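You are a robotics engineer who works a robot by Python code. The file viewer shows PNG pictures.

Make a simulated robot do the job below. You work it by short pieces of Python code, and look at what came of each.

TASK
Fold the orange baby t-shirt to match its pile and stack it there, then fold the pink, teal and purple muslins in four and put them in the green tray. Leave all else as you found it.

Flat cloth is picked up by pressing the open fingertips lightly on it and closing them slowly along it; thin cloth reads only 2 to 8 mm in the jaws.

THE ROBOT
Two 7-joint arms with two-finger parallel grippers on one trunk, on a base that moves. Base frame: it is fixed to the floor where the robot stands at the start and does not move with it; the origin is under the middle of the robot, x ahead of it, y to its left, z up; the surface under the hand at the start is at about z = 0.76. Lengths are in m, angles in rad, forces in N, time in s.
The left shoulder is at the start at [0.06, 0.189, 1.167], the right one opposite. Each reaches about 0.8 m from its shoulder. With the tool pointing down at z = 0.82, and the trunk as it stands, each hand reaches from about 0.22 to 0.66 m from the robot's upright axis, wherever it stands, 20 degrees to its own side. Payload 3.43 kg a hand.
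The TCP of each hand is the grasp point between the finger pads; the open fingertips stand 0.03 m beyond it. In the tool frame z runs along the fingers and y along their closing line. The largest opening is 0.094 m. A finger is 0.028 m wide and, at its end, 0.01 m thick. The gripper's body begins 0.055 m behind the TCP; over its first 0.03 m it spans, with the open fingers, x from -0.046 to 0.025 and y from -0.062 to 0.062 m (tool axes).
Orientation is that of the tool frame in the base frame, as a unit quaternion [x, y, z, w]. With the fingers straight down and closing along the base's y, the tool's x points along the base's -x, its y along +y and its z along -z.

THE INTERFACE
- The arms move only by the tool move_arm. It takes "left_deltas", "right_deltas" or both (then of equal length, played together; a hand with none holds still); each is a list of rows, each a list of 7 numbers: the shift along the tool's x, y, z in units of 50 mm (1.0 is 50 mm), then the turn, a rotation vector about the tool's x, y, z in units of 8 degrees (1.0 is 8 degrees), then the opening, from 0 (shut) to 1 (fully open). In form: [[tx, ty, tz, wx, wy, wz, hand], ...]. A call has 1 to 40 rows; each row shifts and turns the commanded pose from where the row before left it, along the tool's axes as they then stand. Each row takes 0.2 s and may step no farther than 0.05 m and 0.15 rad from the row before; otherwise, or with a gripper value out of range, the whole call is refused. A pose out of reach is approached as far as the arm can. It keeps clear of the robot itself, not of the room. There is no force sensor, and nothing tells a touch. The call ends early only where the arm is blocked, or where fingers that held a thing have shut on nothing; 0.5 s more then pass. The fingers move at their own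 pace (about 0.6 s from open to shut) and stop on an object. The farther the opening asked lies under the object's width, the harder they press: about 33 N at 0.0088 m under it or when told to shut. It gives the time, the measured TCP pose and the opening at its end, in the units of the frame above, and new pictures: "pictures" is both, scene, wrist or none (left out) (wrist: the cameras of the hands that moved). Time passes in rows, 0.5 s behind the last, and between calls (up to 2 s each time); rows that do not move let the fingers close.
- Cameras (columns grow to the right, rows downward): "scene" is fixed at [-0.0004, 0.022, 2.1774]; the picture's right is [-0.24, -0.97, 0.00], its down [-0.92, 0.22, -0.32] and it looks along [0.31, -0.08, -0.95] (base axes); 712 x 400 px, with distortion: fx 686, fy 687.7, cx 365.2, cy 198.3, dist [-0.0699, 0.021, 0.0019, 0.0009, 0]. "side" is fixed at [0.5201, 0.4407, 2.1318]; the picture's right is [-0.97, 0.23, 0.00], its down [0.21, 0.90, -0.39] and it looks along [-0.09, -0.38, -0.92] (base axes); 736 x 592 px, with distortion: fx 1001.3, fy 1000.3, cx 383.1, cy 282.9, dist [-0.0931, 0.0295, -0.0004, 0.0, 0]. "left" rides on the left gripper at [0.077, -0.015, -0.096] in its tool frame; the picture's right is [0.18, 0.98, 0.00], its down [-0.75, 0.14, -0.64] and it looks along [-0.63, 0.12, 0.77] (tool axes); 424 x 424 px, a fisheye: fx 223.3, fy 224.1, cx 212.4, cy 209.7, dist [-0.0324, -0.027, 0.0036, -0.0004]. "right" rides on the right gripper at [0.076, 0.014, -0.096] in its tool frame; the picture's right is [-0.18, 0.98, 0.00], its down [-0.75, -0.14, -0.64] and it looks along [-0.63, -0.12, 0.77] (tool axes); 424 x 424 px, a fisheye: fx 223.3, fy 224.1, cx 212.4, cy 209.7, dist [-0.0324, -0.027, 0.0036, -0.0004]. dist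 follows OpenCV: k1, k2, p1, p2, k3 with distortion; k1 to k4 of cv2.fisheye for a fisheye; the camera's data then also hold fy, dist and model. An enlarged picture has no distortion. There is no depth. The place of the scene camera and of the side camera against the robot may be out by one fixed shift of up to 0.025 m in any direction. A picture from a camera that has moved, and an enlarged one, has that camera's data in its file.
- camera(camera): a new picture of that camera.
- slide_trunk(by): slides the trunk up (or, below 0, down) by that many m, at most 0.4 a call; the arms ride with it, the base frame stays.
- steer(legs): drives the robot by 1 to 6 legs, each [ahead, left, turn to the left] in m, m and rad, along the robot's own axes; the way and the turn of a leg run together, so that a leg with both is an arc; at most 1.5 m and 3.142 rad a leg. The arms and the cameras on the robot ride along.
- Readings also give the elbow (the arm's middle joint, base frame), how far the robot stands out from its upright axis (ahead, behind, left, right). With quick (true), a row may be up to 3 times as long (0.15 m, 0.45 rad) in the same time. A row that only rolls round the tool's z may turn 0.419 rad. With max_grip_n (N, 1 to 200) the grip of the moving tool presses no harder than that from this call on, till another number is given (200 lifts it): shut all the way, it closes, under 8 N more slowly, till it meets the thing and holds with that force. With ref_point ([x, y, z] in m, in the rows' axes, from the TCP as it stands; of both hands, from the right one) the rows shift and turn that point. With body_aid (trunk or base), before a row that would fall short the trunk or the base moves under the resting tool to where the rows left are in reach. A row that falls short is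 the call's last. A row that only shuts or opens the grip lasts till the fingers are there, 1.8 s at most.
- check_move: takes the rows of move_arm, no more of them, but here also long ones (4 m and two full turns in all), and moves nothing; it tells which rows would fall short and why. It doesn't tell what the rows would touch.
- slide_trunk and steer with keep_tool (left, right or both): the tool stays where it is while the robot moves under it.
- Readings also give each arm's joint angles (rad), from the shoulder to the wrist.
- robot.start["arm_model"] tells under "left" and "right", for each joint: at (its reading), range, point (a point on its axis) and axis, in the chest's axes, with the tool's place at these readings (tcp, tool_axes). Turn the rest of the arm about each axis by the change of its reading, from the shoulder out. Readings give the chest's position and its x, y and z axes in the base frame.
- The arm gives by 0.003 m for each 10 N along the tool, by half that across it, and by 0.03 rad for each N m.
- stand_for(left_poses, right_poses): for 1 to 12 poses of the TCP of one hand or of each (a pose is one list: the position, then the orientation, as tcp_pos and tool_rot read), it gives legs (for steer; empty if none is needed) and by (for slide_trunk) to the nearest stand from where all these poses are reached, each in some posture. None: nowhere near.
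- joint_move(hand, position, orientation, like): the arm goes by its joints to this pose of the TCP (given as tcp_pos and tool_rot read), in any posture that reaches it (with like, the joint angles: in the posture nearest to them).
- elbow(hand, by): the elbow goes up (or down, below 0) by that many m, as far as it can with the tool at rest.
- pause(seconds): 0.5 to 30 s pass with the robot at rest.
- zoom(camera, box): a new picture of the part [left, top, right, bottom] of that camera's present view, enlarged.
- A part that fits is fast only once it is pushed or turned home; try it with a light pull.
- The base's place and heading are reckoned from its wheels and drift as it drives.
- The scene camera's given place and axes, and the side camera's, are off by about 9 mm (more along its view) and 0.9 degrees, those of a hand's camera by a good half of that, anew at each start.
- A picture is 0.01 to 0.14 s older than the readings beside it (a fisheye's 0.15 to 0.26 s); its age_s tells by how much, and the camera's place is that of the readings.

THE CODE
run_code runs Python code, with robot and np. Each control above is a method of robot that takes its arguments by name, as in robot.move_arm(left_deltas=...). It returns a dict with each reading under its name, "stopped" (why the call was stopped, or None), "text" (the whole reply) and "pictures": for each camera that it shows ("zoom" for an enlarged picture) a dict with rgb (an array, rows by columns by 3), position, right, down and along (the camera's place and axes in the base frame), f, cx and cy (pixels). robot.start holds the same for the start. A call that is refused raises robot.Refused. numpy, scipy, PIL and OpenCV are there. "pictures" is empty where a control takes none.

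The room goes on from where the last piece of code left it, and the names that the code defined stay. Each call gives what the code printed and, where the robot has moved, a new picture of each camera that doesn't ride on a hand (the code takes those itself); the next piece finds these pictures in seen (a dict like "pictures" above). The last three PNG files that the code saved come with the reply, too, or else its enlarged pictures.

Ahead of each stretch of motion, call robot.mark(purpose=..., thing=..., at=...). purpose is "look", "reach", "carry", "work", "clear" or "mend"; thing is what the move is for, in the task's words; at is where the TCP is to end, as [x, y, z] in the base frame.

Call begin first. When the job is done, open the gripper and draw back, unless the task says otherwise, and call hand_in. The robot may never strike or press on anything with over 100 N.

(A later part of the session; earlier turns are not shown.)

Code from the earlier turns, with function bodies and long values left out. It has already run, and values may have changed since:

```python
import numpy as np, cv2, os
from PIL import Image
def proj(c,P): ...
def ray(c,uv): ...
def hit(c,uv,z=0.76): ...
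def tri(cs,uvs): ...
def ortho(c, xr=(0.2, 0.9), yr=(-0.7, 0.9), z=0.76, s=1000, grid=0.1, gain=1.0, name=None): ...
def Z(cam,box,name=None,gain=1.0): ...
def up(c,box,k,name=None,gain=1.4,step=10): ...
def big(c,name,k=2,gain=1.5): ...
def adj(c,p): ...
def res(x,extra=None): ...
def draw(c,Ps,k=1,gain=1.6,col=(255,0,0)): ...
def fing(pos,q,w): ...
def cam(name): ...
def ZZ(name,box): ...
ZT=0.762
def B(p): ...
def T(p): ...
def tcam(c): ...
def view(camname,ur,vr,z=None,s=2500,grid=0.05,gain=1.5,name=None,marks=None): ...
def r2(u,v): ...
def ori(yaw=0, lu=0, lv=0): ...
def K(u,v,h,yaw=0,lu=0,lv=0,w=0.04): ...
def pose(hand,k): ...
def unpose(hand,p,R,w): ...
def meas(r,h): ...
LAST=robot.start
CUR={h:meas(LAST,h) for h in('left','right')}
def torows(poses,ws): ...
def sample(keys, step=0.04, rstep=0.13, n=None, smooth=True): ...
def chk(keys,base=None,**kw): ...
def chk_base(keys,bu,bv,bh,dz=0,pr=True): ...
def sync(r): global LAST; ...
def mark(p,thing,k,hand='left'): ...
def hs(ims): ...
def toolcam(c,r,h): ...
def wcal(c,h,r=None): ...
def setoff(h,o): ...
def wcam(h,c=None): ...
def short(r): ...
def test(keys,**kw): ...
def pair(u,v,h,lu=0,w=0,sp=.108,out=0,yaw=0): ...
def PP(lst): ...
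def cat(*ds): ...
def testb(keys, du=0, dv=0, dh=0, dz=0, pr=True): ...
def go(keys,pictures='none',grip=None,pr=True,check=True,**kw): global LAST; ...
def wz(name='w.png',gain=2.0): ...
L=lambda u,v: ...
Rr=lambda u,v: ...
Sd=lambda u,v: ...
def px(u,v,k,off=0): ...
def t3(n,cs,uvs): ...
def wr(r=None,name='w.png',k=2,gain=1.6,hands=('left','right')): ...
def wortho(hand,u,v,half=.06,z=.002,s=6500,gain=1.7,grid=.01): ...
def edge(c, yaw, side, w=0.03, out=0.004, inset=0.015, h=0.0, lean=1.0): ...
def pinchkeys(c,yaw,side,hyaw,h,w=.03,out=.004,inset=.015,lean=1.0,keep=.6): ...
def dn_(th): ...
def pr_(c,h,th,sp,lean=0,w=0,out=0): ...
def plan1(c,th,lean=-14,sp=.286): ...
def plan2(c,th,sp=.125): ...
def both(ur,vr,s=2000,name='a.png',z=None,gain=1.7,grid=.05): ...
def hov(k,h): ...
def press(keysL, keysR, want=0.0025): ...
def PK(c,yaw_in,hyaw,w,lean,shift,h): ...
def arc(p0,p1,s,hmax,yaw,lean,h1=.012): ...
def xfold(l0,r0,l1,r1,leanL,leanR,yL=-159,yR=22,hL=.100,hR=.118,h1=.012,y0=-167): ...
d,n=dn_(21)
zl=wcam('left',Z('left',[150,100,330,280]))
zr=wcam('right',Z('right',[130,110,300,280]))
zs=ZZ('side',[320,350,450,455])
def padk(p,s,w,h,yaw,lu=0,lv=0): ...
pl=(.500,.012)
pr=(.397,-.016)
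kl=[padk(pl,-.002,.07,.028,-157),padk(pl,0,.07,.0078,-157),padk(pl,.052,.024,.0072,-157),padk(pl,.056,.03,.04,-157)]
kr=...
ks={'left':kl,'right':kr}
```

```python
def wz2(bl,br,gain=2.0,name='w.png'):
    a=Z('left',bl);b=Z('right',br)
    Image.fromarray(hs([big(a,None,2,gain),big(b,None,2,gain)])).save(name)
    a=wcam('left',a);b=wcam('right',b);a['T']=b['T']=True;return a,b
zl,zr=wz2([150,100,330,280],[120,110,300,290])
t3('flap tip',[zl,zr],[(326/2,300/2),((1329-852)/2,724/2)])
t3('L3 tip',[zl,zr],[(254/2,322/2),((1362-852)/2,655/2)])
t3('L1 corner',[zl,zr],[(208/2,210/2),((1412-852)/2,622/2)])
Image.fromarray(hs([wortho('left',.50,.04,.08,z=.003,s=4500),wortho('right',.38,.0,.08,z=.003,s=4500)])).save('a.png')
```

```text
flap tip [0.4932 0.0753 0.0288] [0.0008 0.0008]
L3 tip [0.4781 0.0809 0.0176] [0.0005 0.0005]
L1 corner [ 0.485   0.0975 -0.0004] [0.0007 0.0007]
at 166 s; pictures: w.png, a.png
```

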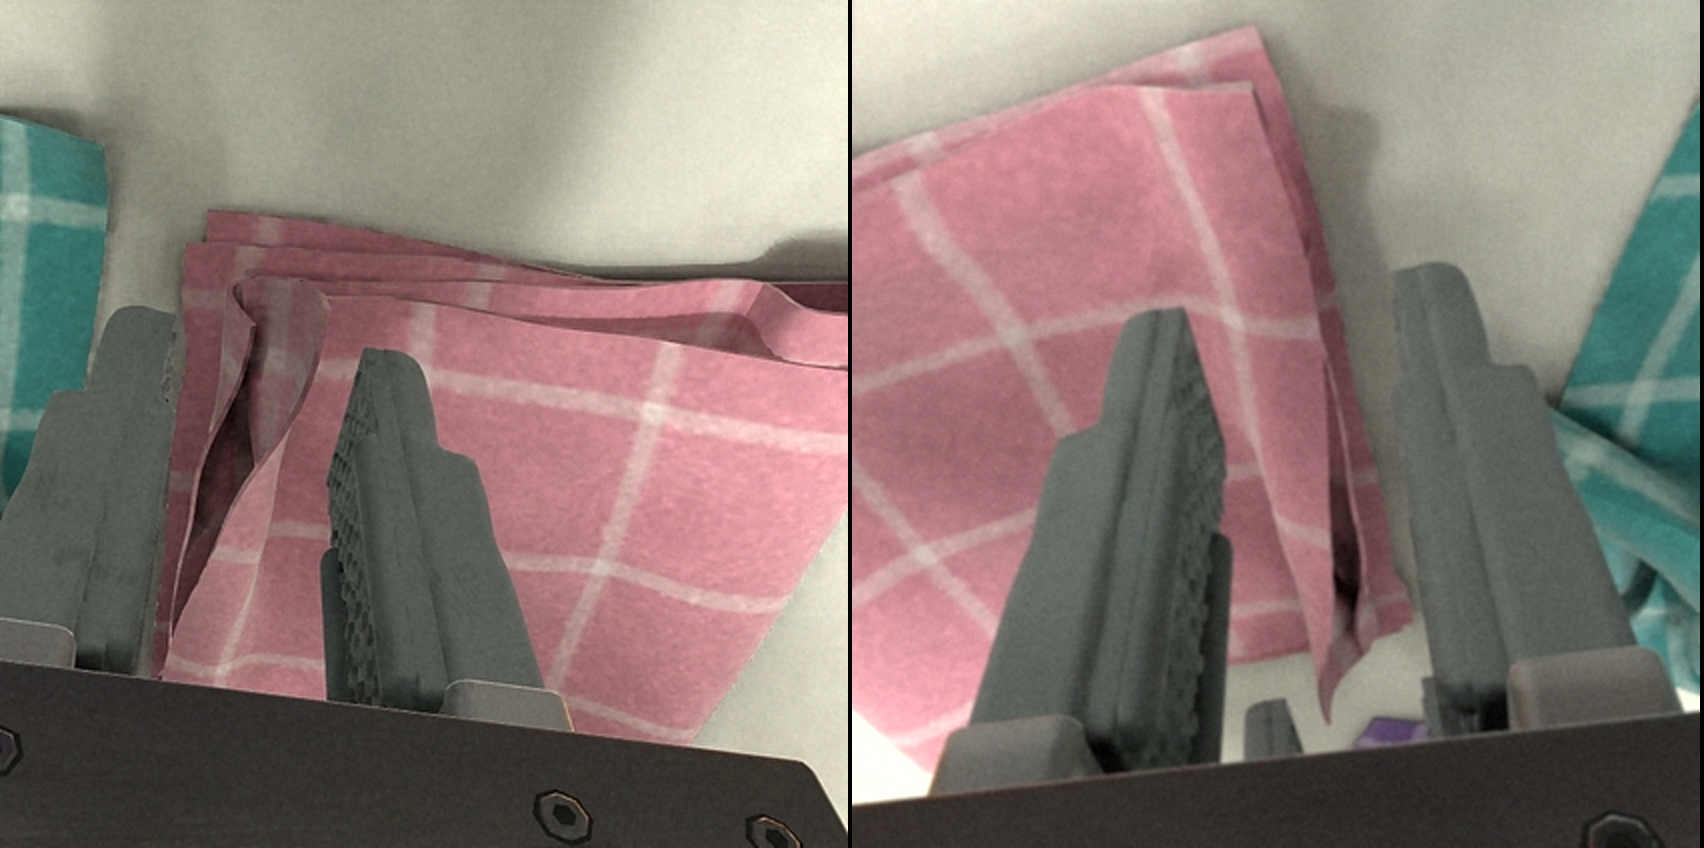

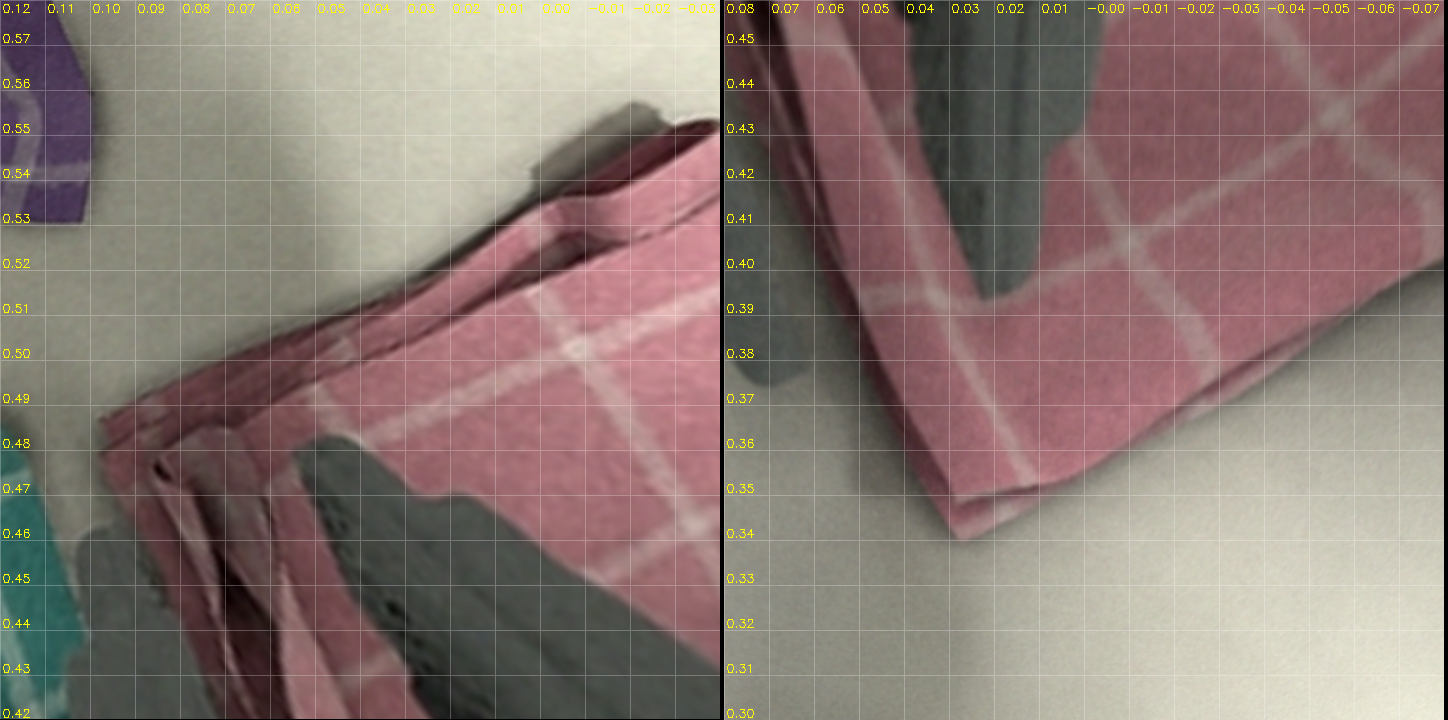

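```python
d,n=dn_(25)
pl=(.481,.062)
kl=[padk(pl,0,.03,.017,-155),padk(pl,.014,.022,.010,-155),padk(pl,.034,.016,.006,-155),padk(pl,.040,.016,.012,-155),padk(pl,.036,.03,.045,-155)]
rr=K(.376,.034,.0005,24,-1,0,.03)
kr=[rr,rr,rr,rr,K(.374,.026,.045,24,-2,-2,.03)]
ks={'left':kl,'right':kr};nn=[3,2,3,1,2]
if test(ks,n=nn):
    mark('mend','pink muslin',kl[2])
    r=go(ks,n=nn)
    zl,zr=wz2([150,100,330,280],[120,110,300,290])
```

```text
left 11 rows; meas [   0.4599    0.1078    0.0449 -155.0715   -0.1521    0.2061    0.03  ] err mm [ 0.5 -0.4 -0.1]
right 11 rows; meas [ 0.3737  0.0265  0.0449 23.873  -1.8505 -2.1619  0.0296] err mm [-0.3  0.5 -0.1]
at 169 s; pictures: scene, side, w.png
```

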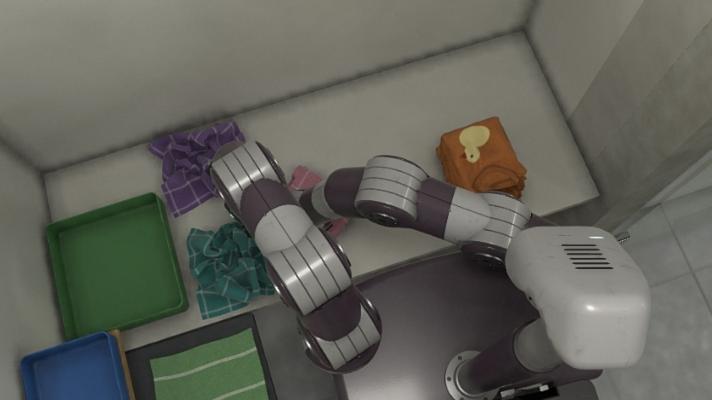

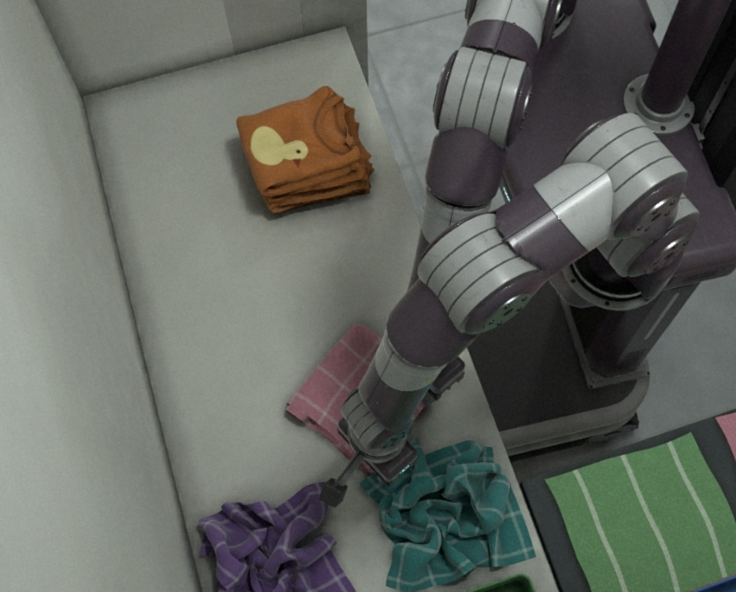

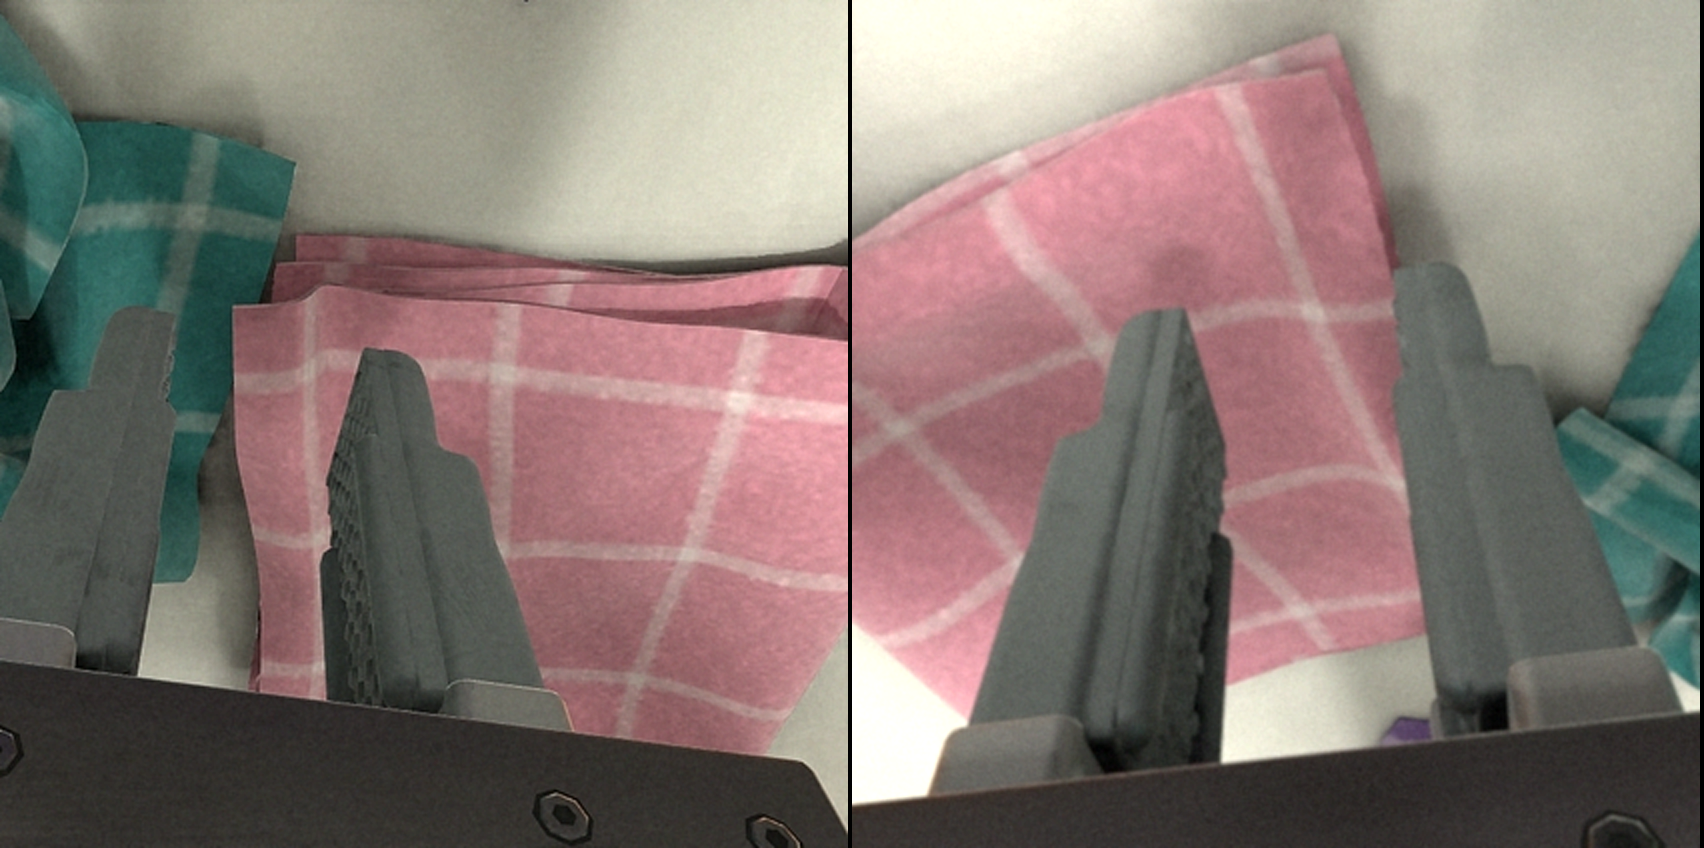

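```python
im,_=view('side',(.33,.60),(-.14,.14),s=3000,gain=2.0,name='b.png',grid=.02,z=ZT+.008)
Image.fromarray(big(Z('scene',[0,150,260,400]),None,1.6,1.6)).save('a.png')
Image.fromarray(hs([wortho('left',.50,.0,.09,z=.006,s=4000),wortho('right',.42,-.04,.09,z=.006,s=4000)])).save('w.png')
```

```text
at 169 s; pictures: b.png, a.png, w.png
```

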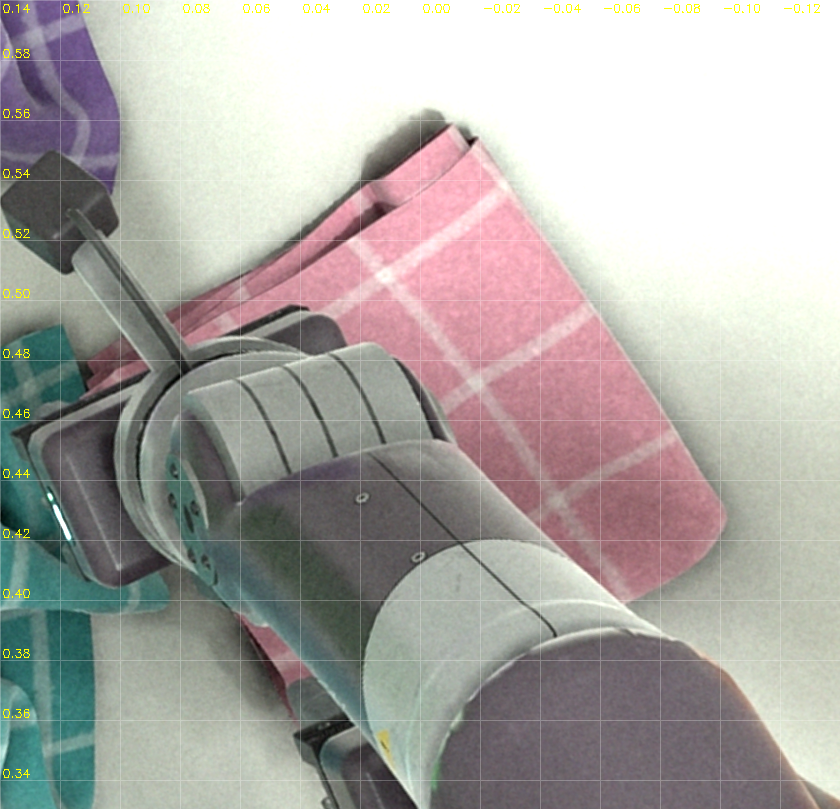

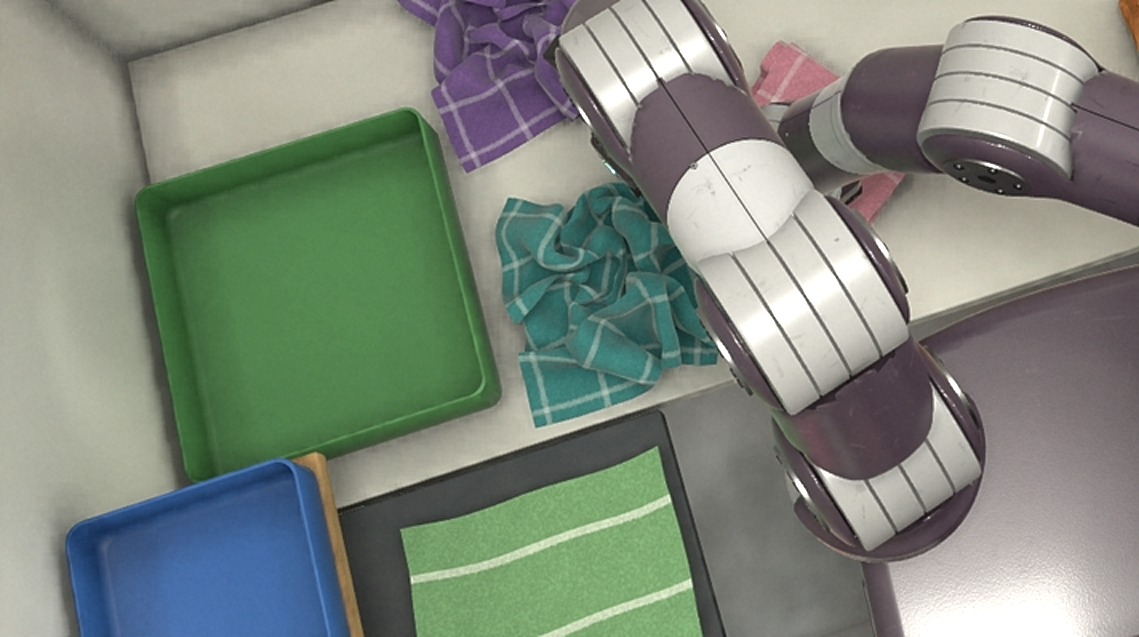

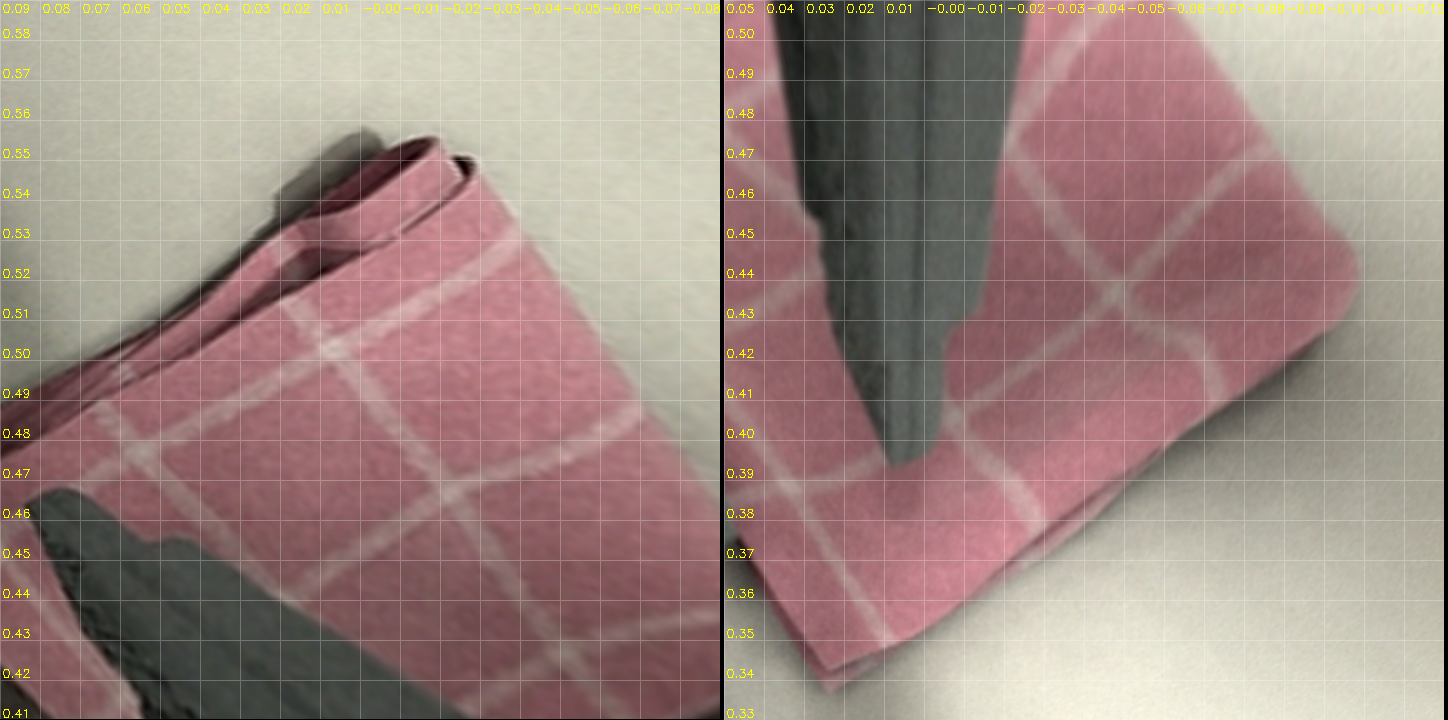

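```python
zs=tcam(Z('scene',[0,150,260,400]))
for nm,p in[('shelf corner',(323/1.6,453/1.6)),('blue corner',(295/1.6,460/1.6))]:
    print(nm,[hit(zs,p,z) for z in(.95,1.0,1.06)])
cf=(.488,-.061)
kl=[K(.468,.05,.06,-152,0,0,.036),PK(cf,123,-147,.036,3,.014,.045),PK(cf,123,-147,.036,3,.014,.022)]
kr=[K(.372,-.06,.085,30,-2,-2,.03),K(.385,-.19,.145,55,0,0,.03),K(.39,-.235,.16,65,0,0,.03)]
ks={'left':kl,'right':kr}
if test(ks):
    mark('reach','pink muslin',kl[-1])
    r=go(ks)
    Image.fromarray(hs([wortho('left',.488,-.05,.07,z=.008,s=5000),big(Z('left',[130,110,290,250]),None,1.6,2)])).save('w.png')
    im,_=view('side',(.32,.58),(-.14,.14),s=3000,gain=2.0,name='b.png',grid=.02,z=ZT+.008)
```

```text
shelf corner [array([0.3054, 0.3844, 0.95  ]), array([0.2931, 0.3697, 1.    ]), array([0.2782, 0.352 , 1.06  ])]
blue corner [array([0.307 , 0.4043, 0.95  ]), array([0.2946, 0.3887, 1.    ]), array([0.2797, 0.37  , 1.06  ])]
left 9 rows; meas [   0.4804   -0.0498    0.0218 -147.0255    1.5222   -2.3381    0.0363] err mm [ 0.  -0.5 -0.2]
right 9 rows; meas [ 0.3907 -0.2347  0.1593 65.0094  0.     -0.      0.0296] err mm [ 0.7  0.3 -0.7]
at 172 s; pictures: scene, side, w.png, b.png
```

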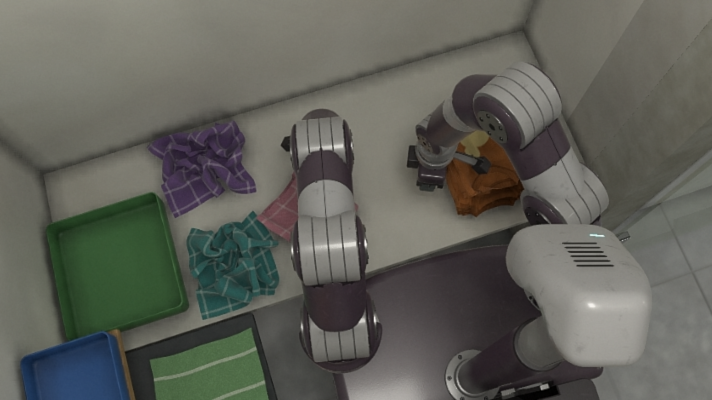

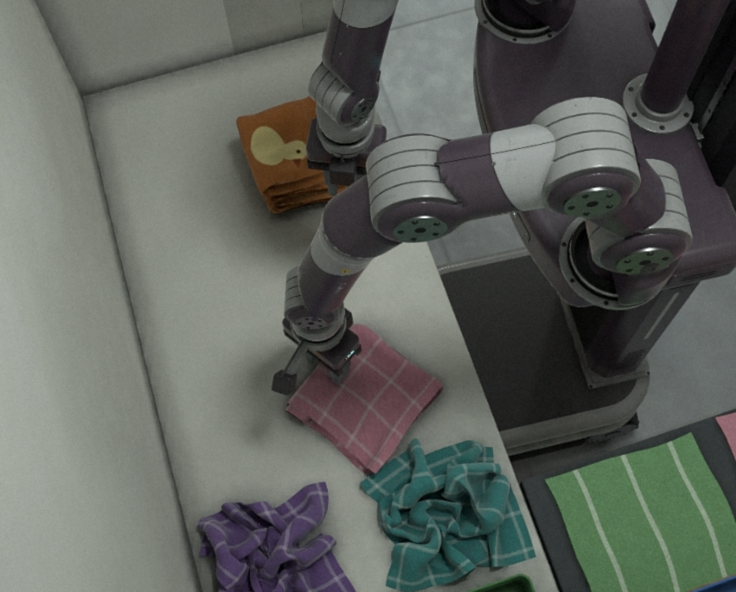

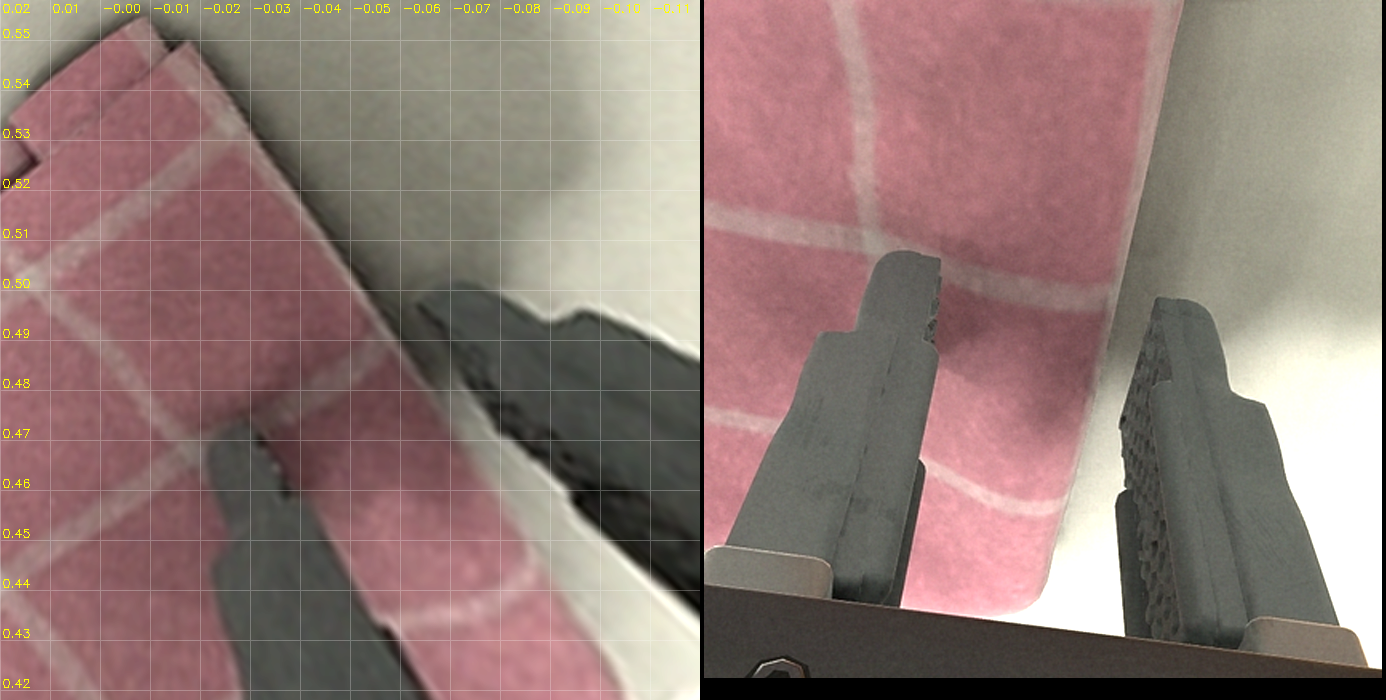

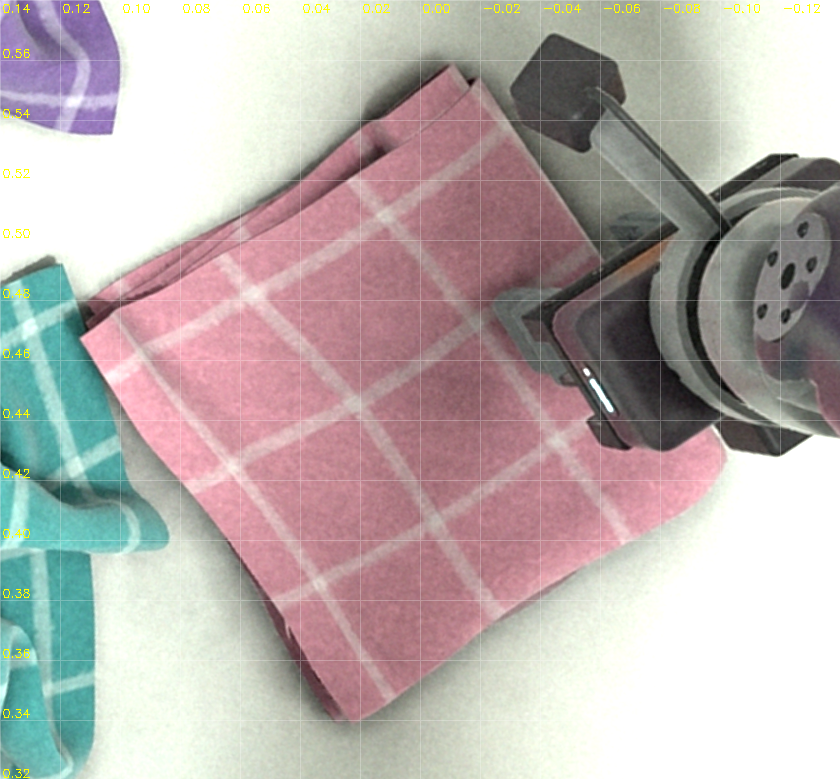

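```python
cf=(.4875,-.0605)
mark('reach','pink muslin',PK(cf,123,-147,0,7,.029,.002))
r=go({'left':[PK(cf,123,-147,.036,3,.014,.002),PK(cf,123,-147,.024,4.5,.020,.0022),PK(cf,123,-147,.013,6.5,.0255,.0024),PK(cf,123,-147,0,7.5,.029,.0026)]},n=[3,2,2,3],smooth=False)
print(r['left_grip_width'])
Image.fromarray(hs([big(Z('left',[130,110,290,250]),None,1.6,2),big(cam('left'),None,1.6,1.6)])).save('w.png')
im,_=view('side',(.32,.58),(-.14,.14),s=3000,gain=2.0,name='b.png',grid=.02,z=ZT+.008)
```

```text
left 10 rows; meas [   0.4734   -0.0372    0.0042 -147.0589    4.1267   -6.1871    0.0117] err mm [ 1.7 -1.   1.6]
0.0117
at 174 s; pictures: scene, side, w.png, b.png
```

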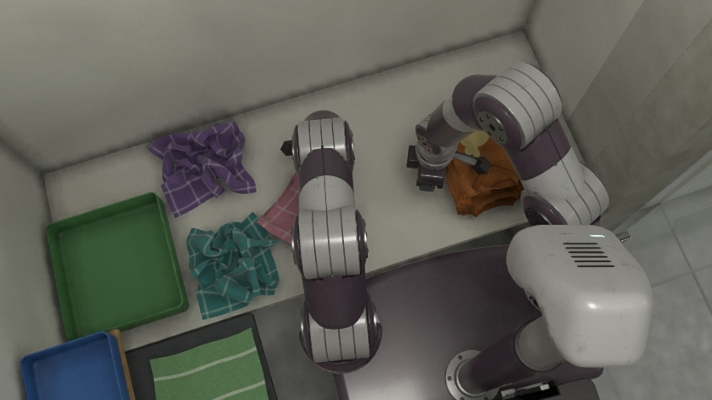

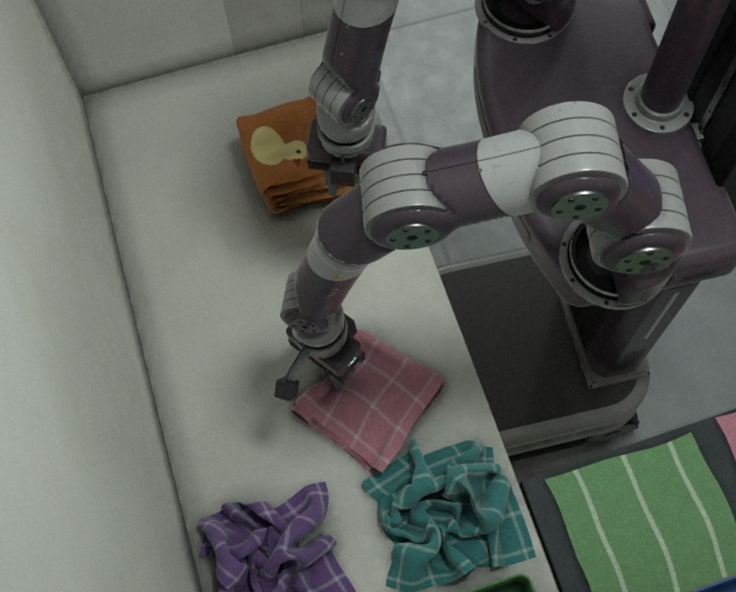

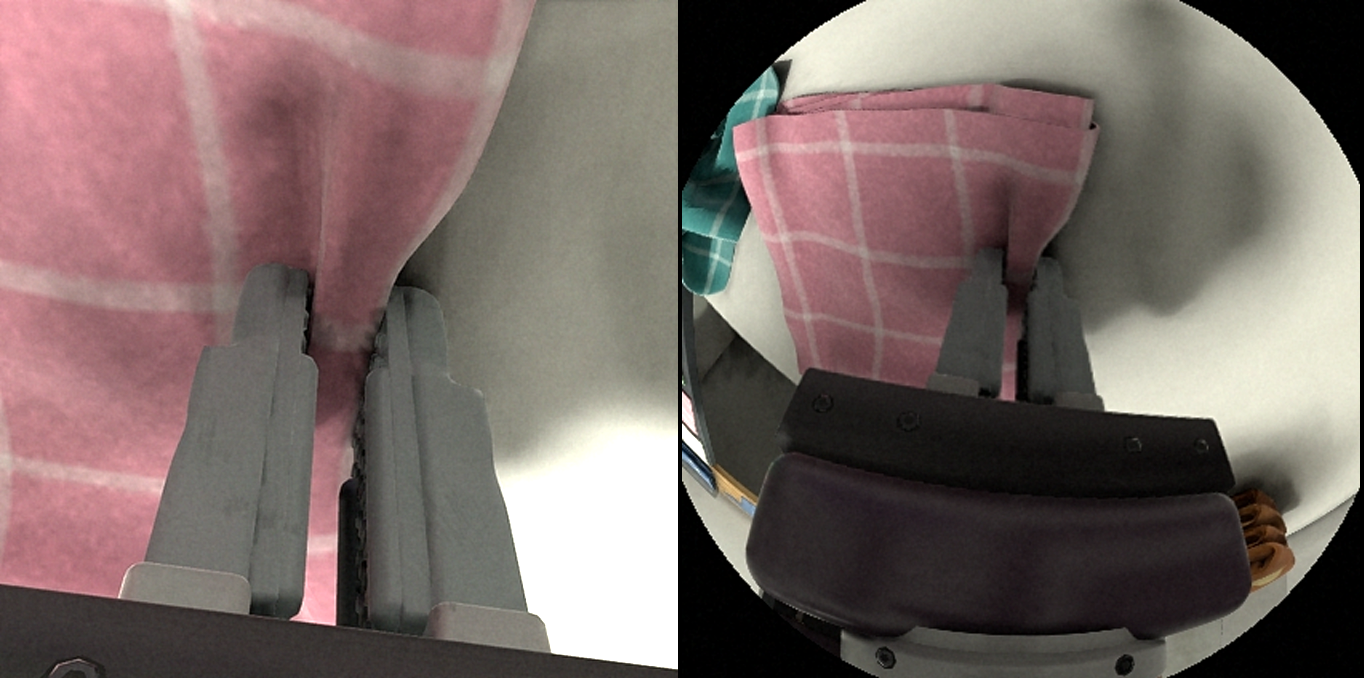

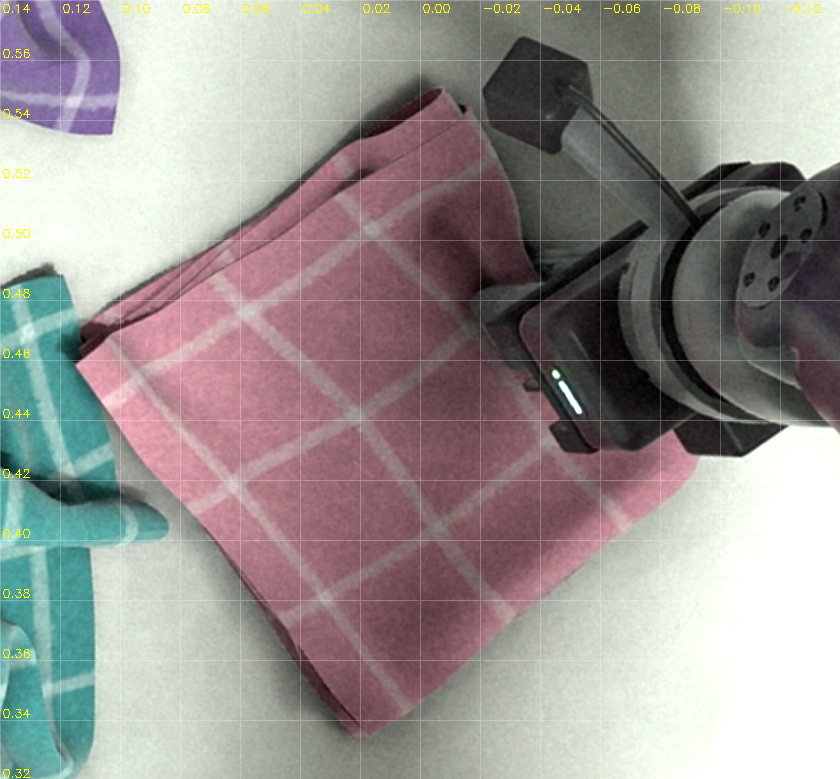

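```python
d,n=dn_(33)
p0=np.array([.472,-.036])
kl=[K(*(p0+.012*n),.04,-147,3,-5,0),K(*(p0+.05*n),.11,-146,1,-2,0),K(*(p0+.085*n),.17,-140,0,0,0),K(.42,.05,.215,-130,0,0,0)]
mark('carry','pink muslin',K(.51,.42,.012,-90))
r=go({'left':kl},step=.03,pictures='wrist')
print(r['left_grip_width'])
wr(r)
Image.fromarray(big(Z('side',[260,300,480,476]),None,1.3,2.0)).save('b.png')
tray=[K(.39,.30,.215,-100,4,0,0),K(.375,.42,.20,-90,8,0,0),K(.378,.42,.135,-90,8,0,0),K(.445,.42,.07,-90,5,0,0),K(.51,.42,.012,-90,0,0,0),K(.51,.42,.12,-90,0,0,.04)]
for a in[(.005,.077,10),(.005,.077,5),(.005,.06,10),(.005,.10,10)]:
    testb({'left':tray},*a)
    testb({'left':[K(.48,.25,.1,-90),K(.485,.25,.002,-90)],'right':[K(.45,0,.1,90),K(.48,.13,.0,100)]},*a)
    testb({'left':[K(.50,.27,.1,-90),K(.545,.27,.002,-90)],'right':[K(.45,0,.1,90),K(.55,.115,.0,90)]},*a)
```

```text
left 10 rows; meas [   0.4197    0.0497    0.2145 -130.0723   -0.1307    0.3177    0.0113] err mm [-0.3 -0.3 -0.5]
0.0113
(0.005, 0.077, 10, 0) ok
(0.005, 0.077, 10, 0) ok
(0.005, 0.077, 10, 0) ok
(0.005, 0.077, 5, 0) ok
(0.005, 0.077, 5, 0) ok
(0.005, 0.077, 5, 0) right hand would fall short: row 2 (row 2: joint 6 at its end (1 is at the shoulder); short by 0.015 m and 0.0 rad
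(0.005, 0.06, 10, 0) ok
(0.005, 0.06, 10, 0) ok
(0.005, 0.06, 10, 0) right hand would fall short: row 2 (row 2: joint 6 at its end (1 is at the shoulder); short by 0.011 m and 0.0 rad
(0.005, 0.1, 10, 0) ok
(0.005, 0.1, 10, 0) ok
(0.005, 0.1, 10, 0) ok
at 178 s; pictures: scene, side, w.png, b.png
```

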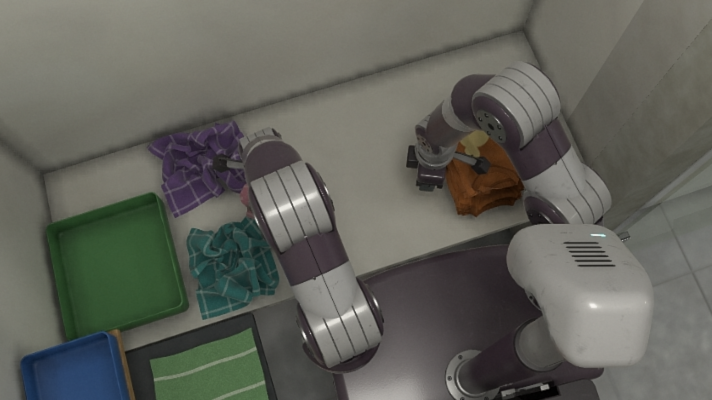

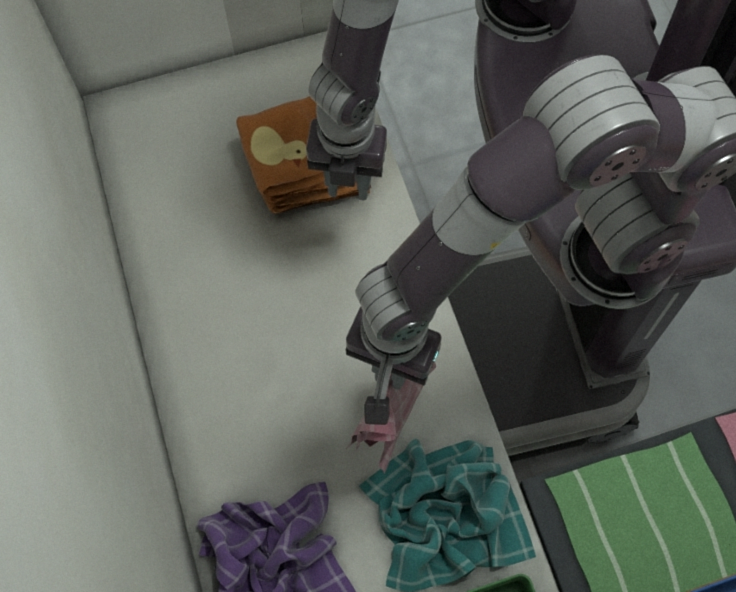

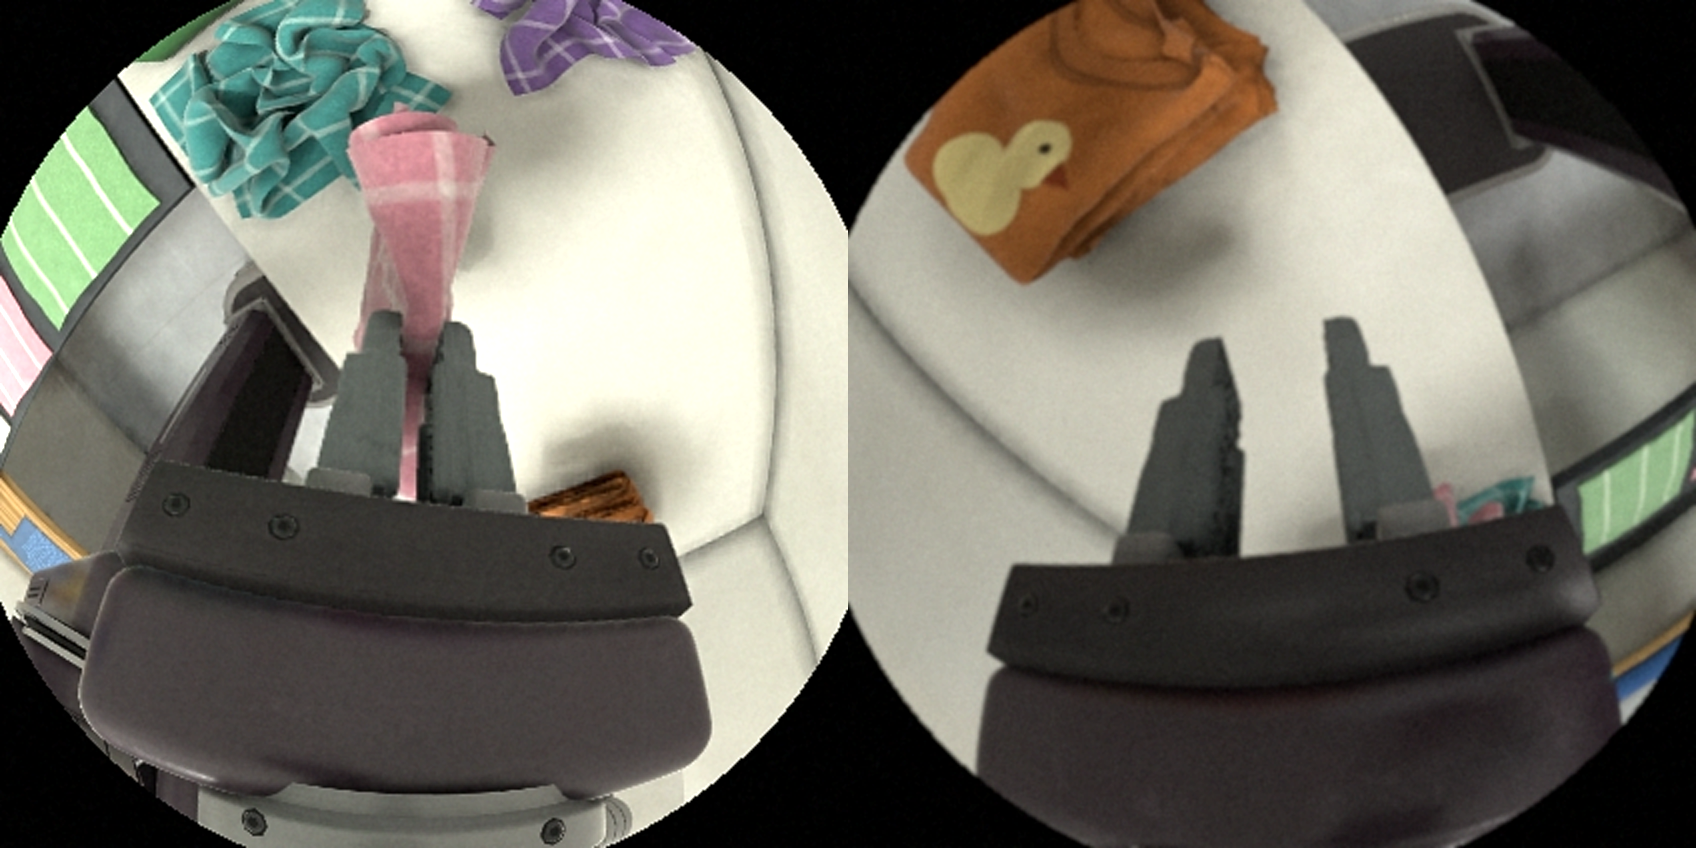

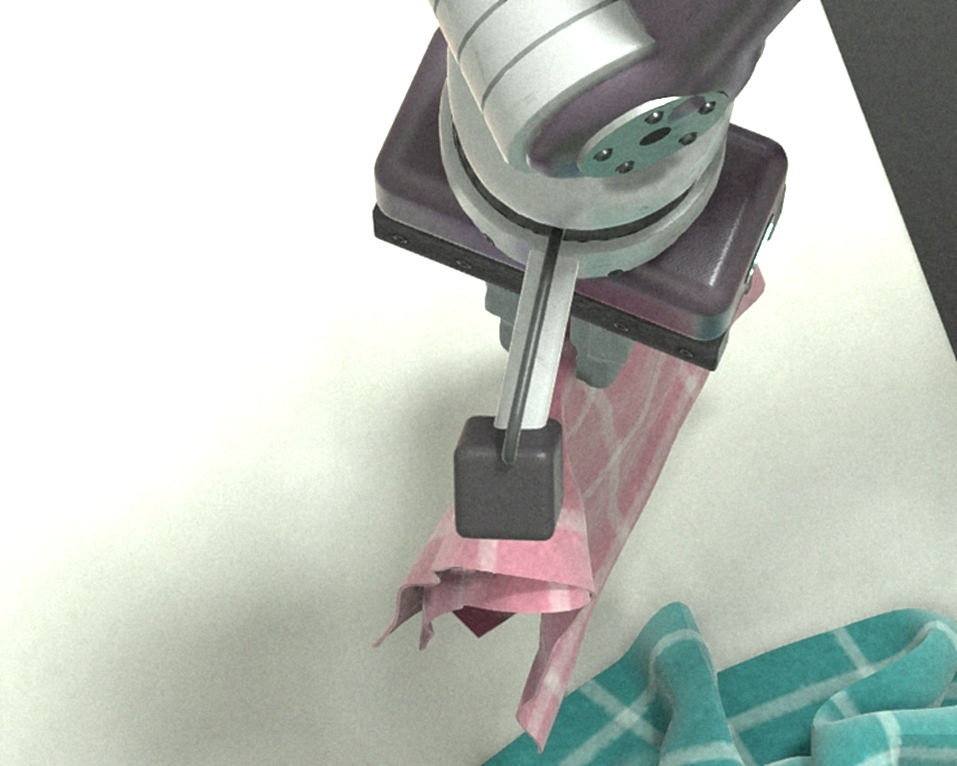

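```python
Image.fromarray(big(Z('side',[420,230,736,560]),None,1.5,2.2)).save('a.png')
Image.fromarray(hs([big(Z('left',[0,60,170,230]),None,2,2.2),big(Z('right',[260,40,424,300]),None,2,2.2)])).save('w.png')
print(LAST['text'])
```

```text
t: 176.6
left_tcp_pos: [0.4186, 0.0852, 1.0055]
left_tool_rot: [0.887, 0.463, 0.0, 0.003]
left_grip_width: 0.0113
left_joint angles: [0.199, -0.134, 0.845, 1.869, 0.012, 0.559, -2.393]
left_elbow: [0.247, 0.051, 1.4219]
right_tcp_pos: [0.4134, -0.2012, 0.9495]
right_tool_rot: [-0.575, 0.818, -0.001, 0.0]
right_grip_width: 0.0296
right_joint angles: [-0.494, 0.511, 0.166, 2.204, -0.003, 0.26, -0.723]
right_elbow: [0.3211, -0.2511, 1.4079]
left joints allow a turn about the tool's z of: [0.524, -5.236]
trunk travel left (down, up): [-0.735, 0.255]
robot x, y, heading: [0.0823, -0.1598, 0.002]
stands out: [0.4, 0.26, 0.34, 0.28]
chest position: [0.0827, -0.1592, 1.1668]
chest axes: [[1.0, 0.0034, -0.001], [-0.0034, 1.0, -0.0006], [0.001, 0.0006, 1.0]]
at 178 s; pictures: a.png, w.png
```

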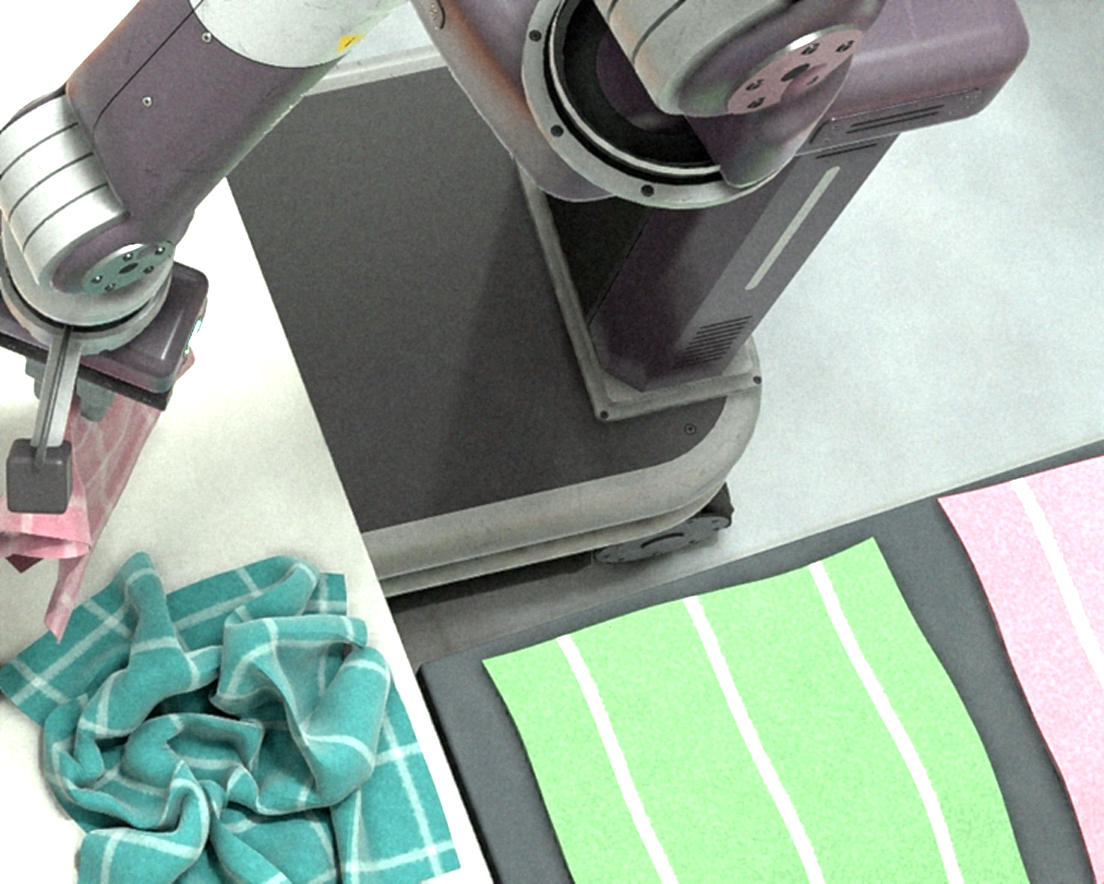

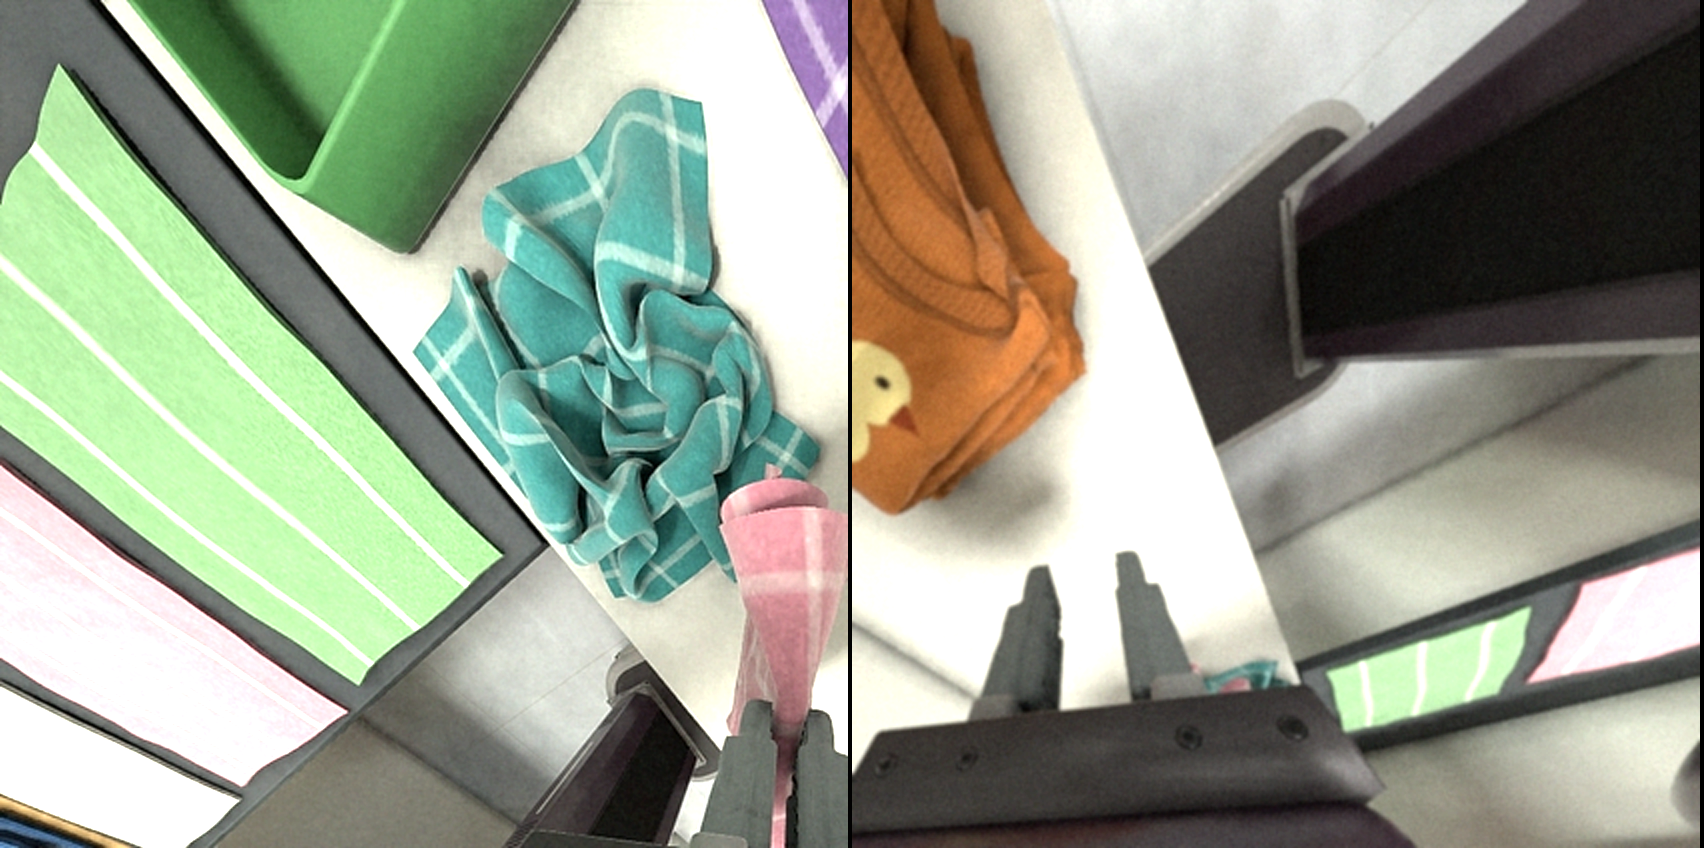

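```python
mark('carry','pink muslin',K(.46,.475,.012,0))
r=robot.steer(legs=[[.005,.085,np.radians(10)]])
print(r['stopped'],r['robot x, y, heading'],r['left_grip_width'])
sync(r);CUR['left'][6]=0;print(CUR)
Image.fromarray(hs([big(cam('left'),None,2,1.6),big(cam('right'),None,2,1.6)])).save('w.png')
Image.fromarray(hs([wortho('right',.42,-.33,.14,z=.085,s=2500,grid=.05),wortho('left',.45,.40,.16,z=.055,s=2200,grid=.05),view('scene',(.29,.61),(.24,.56),z=ZT+.055,s=2200)[0]])).save('a.png')
```

```text
None [0.0795, -0.0733, 0.178] 0.0113
{'left': array([   0.3825,    0.1976,    0.2136, -119.9499,   -0.2601,    0.2524,    0.    ]), 'right': array([ 0.4031, -0.0874,  0.1597, 75.1448, -0.0657,  0.0939,  0.0296])}
at 182 s; pictures: scene, side, w.png
```

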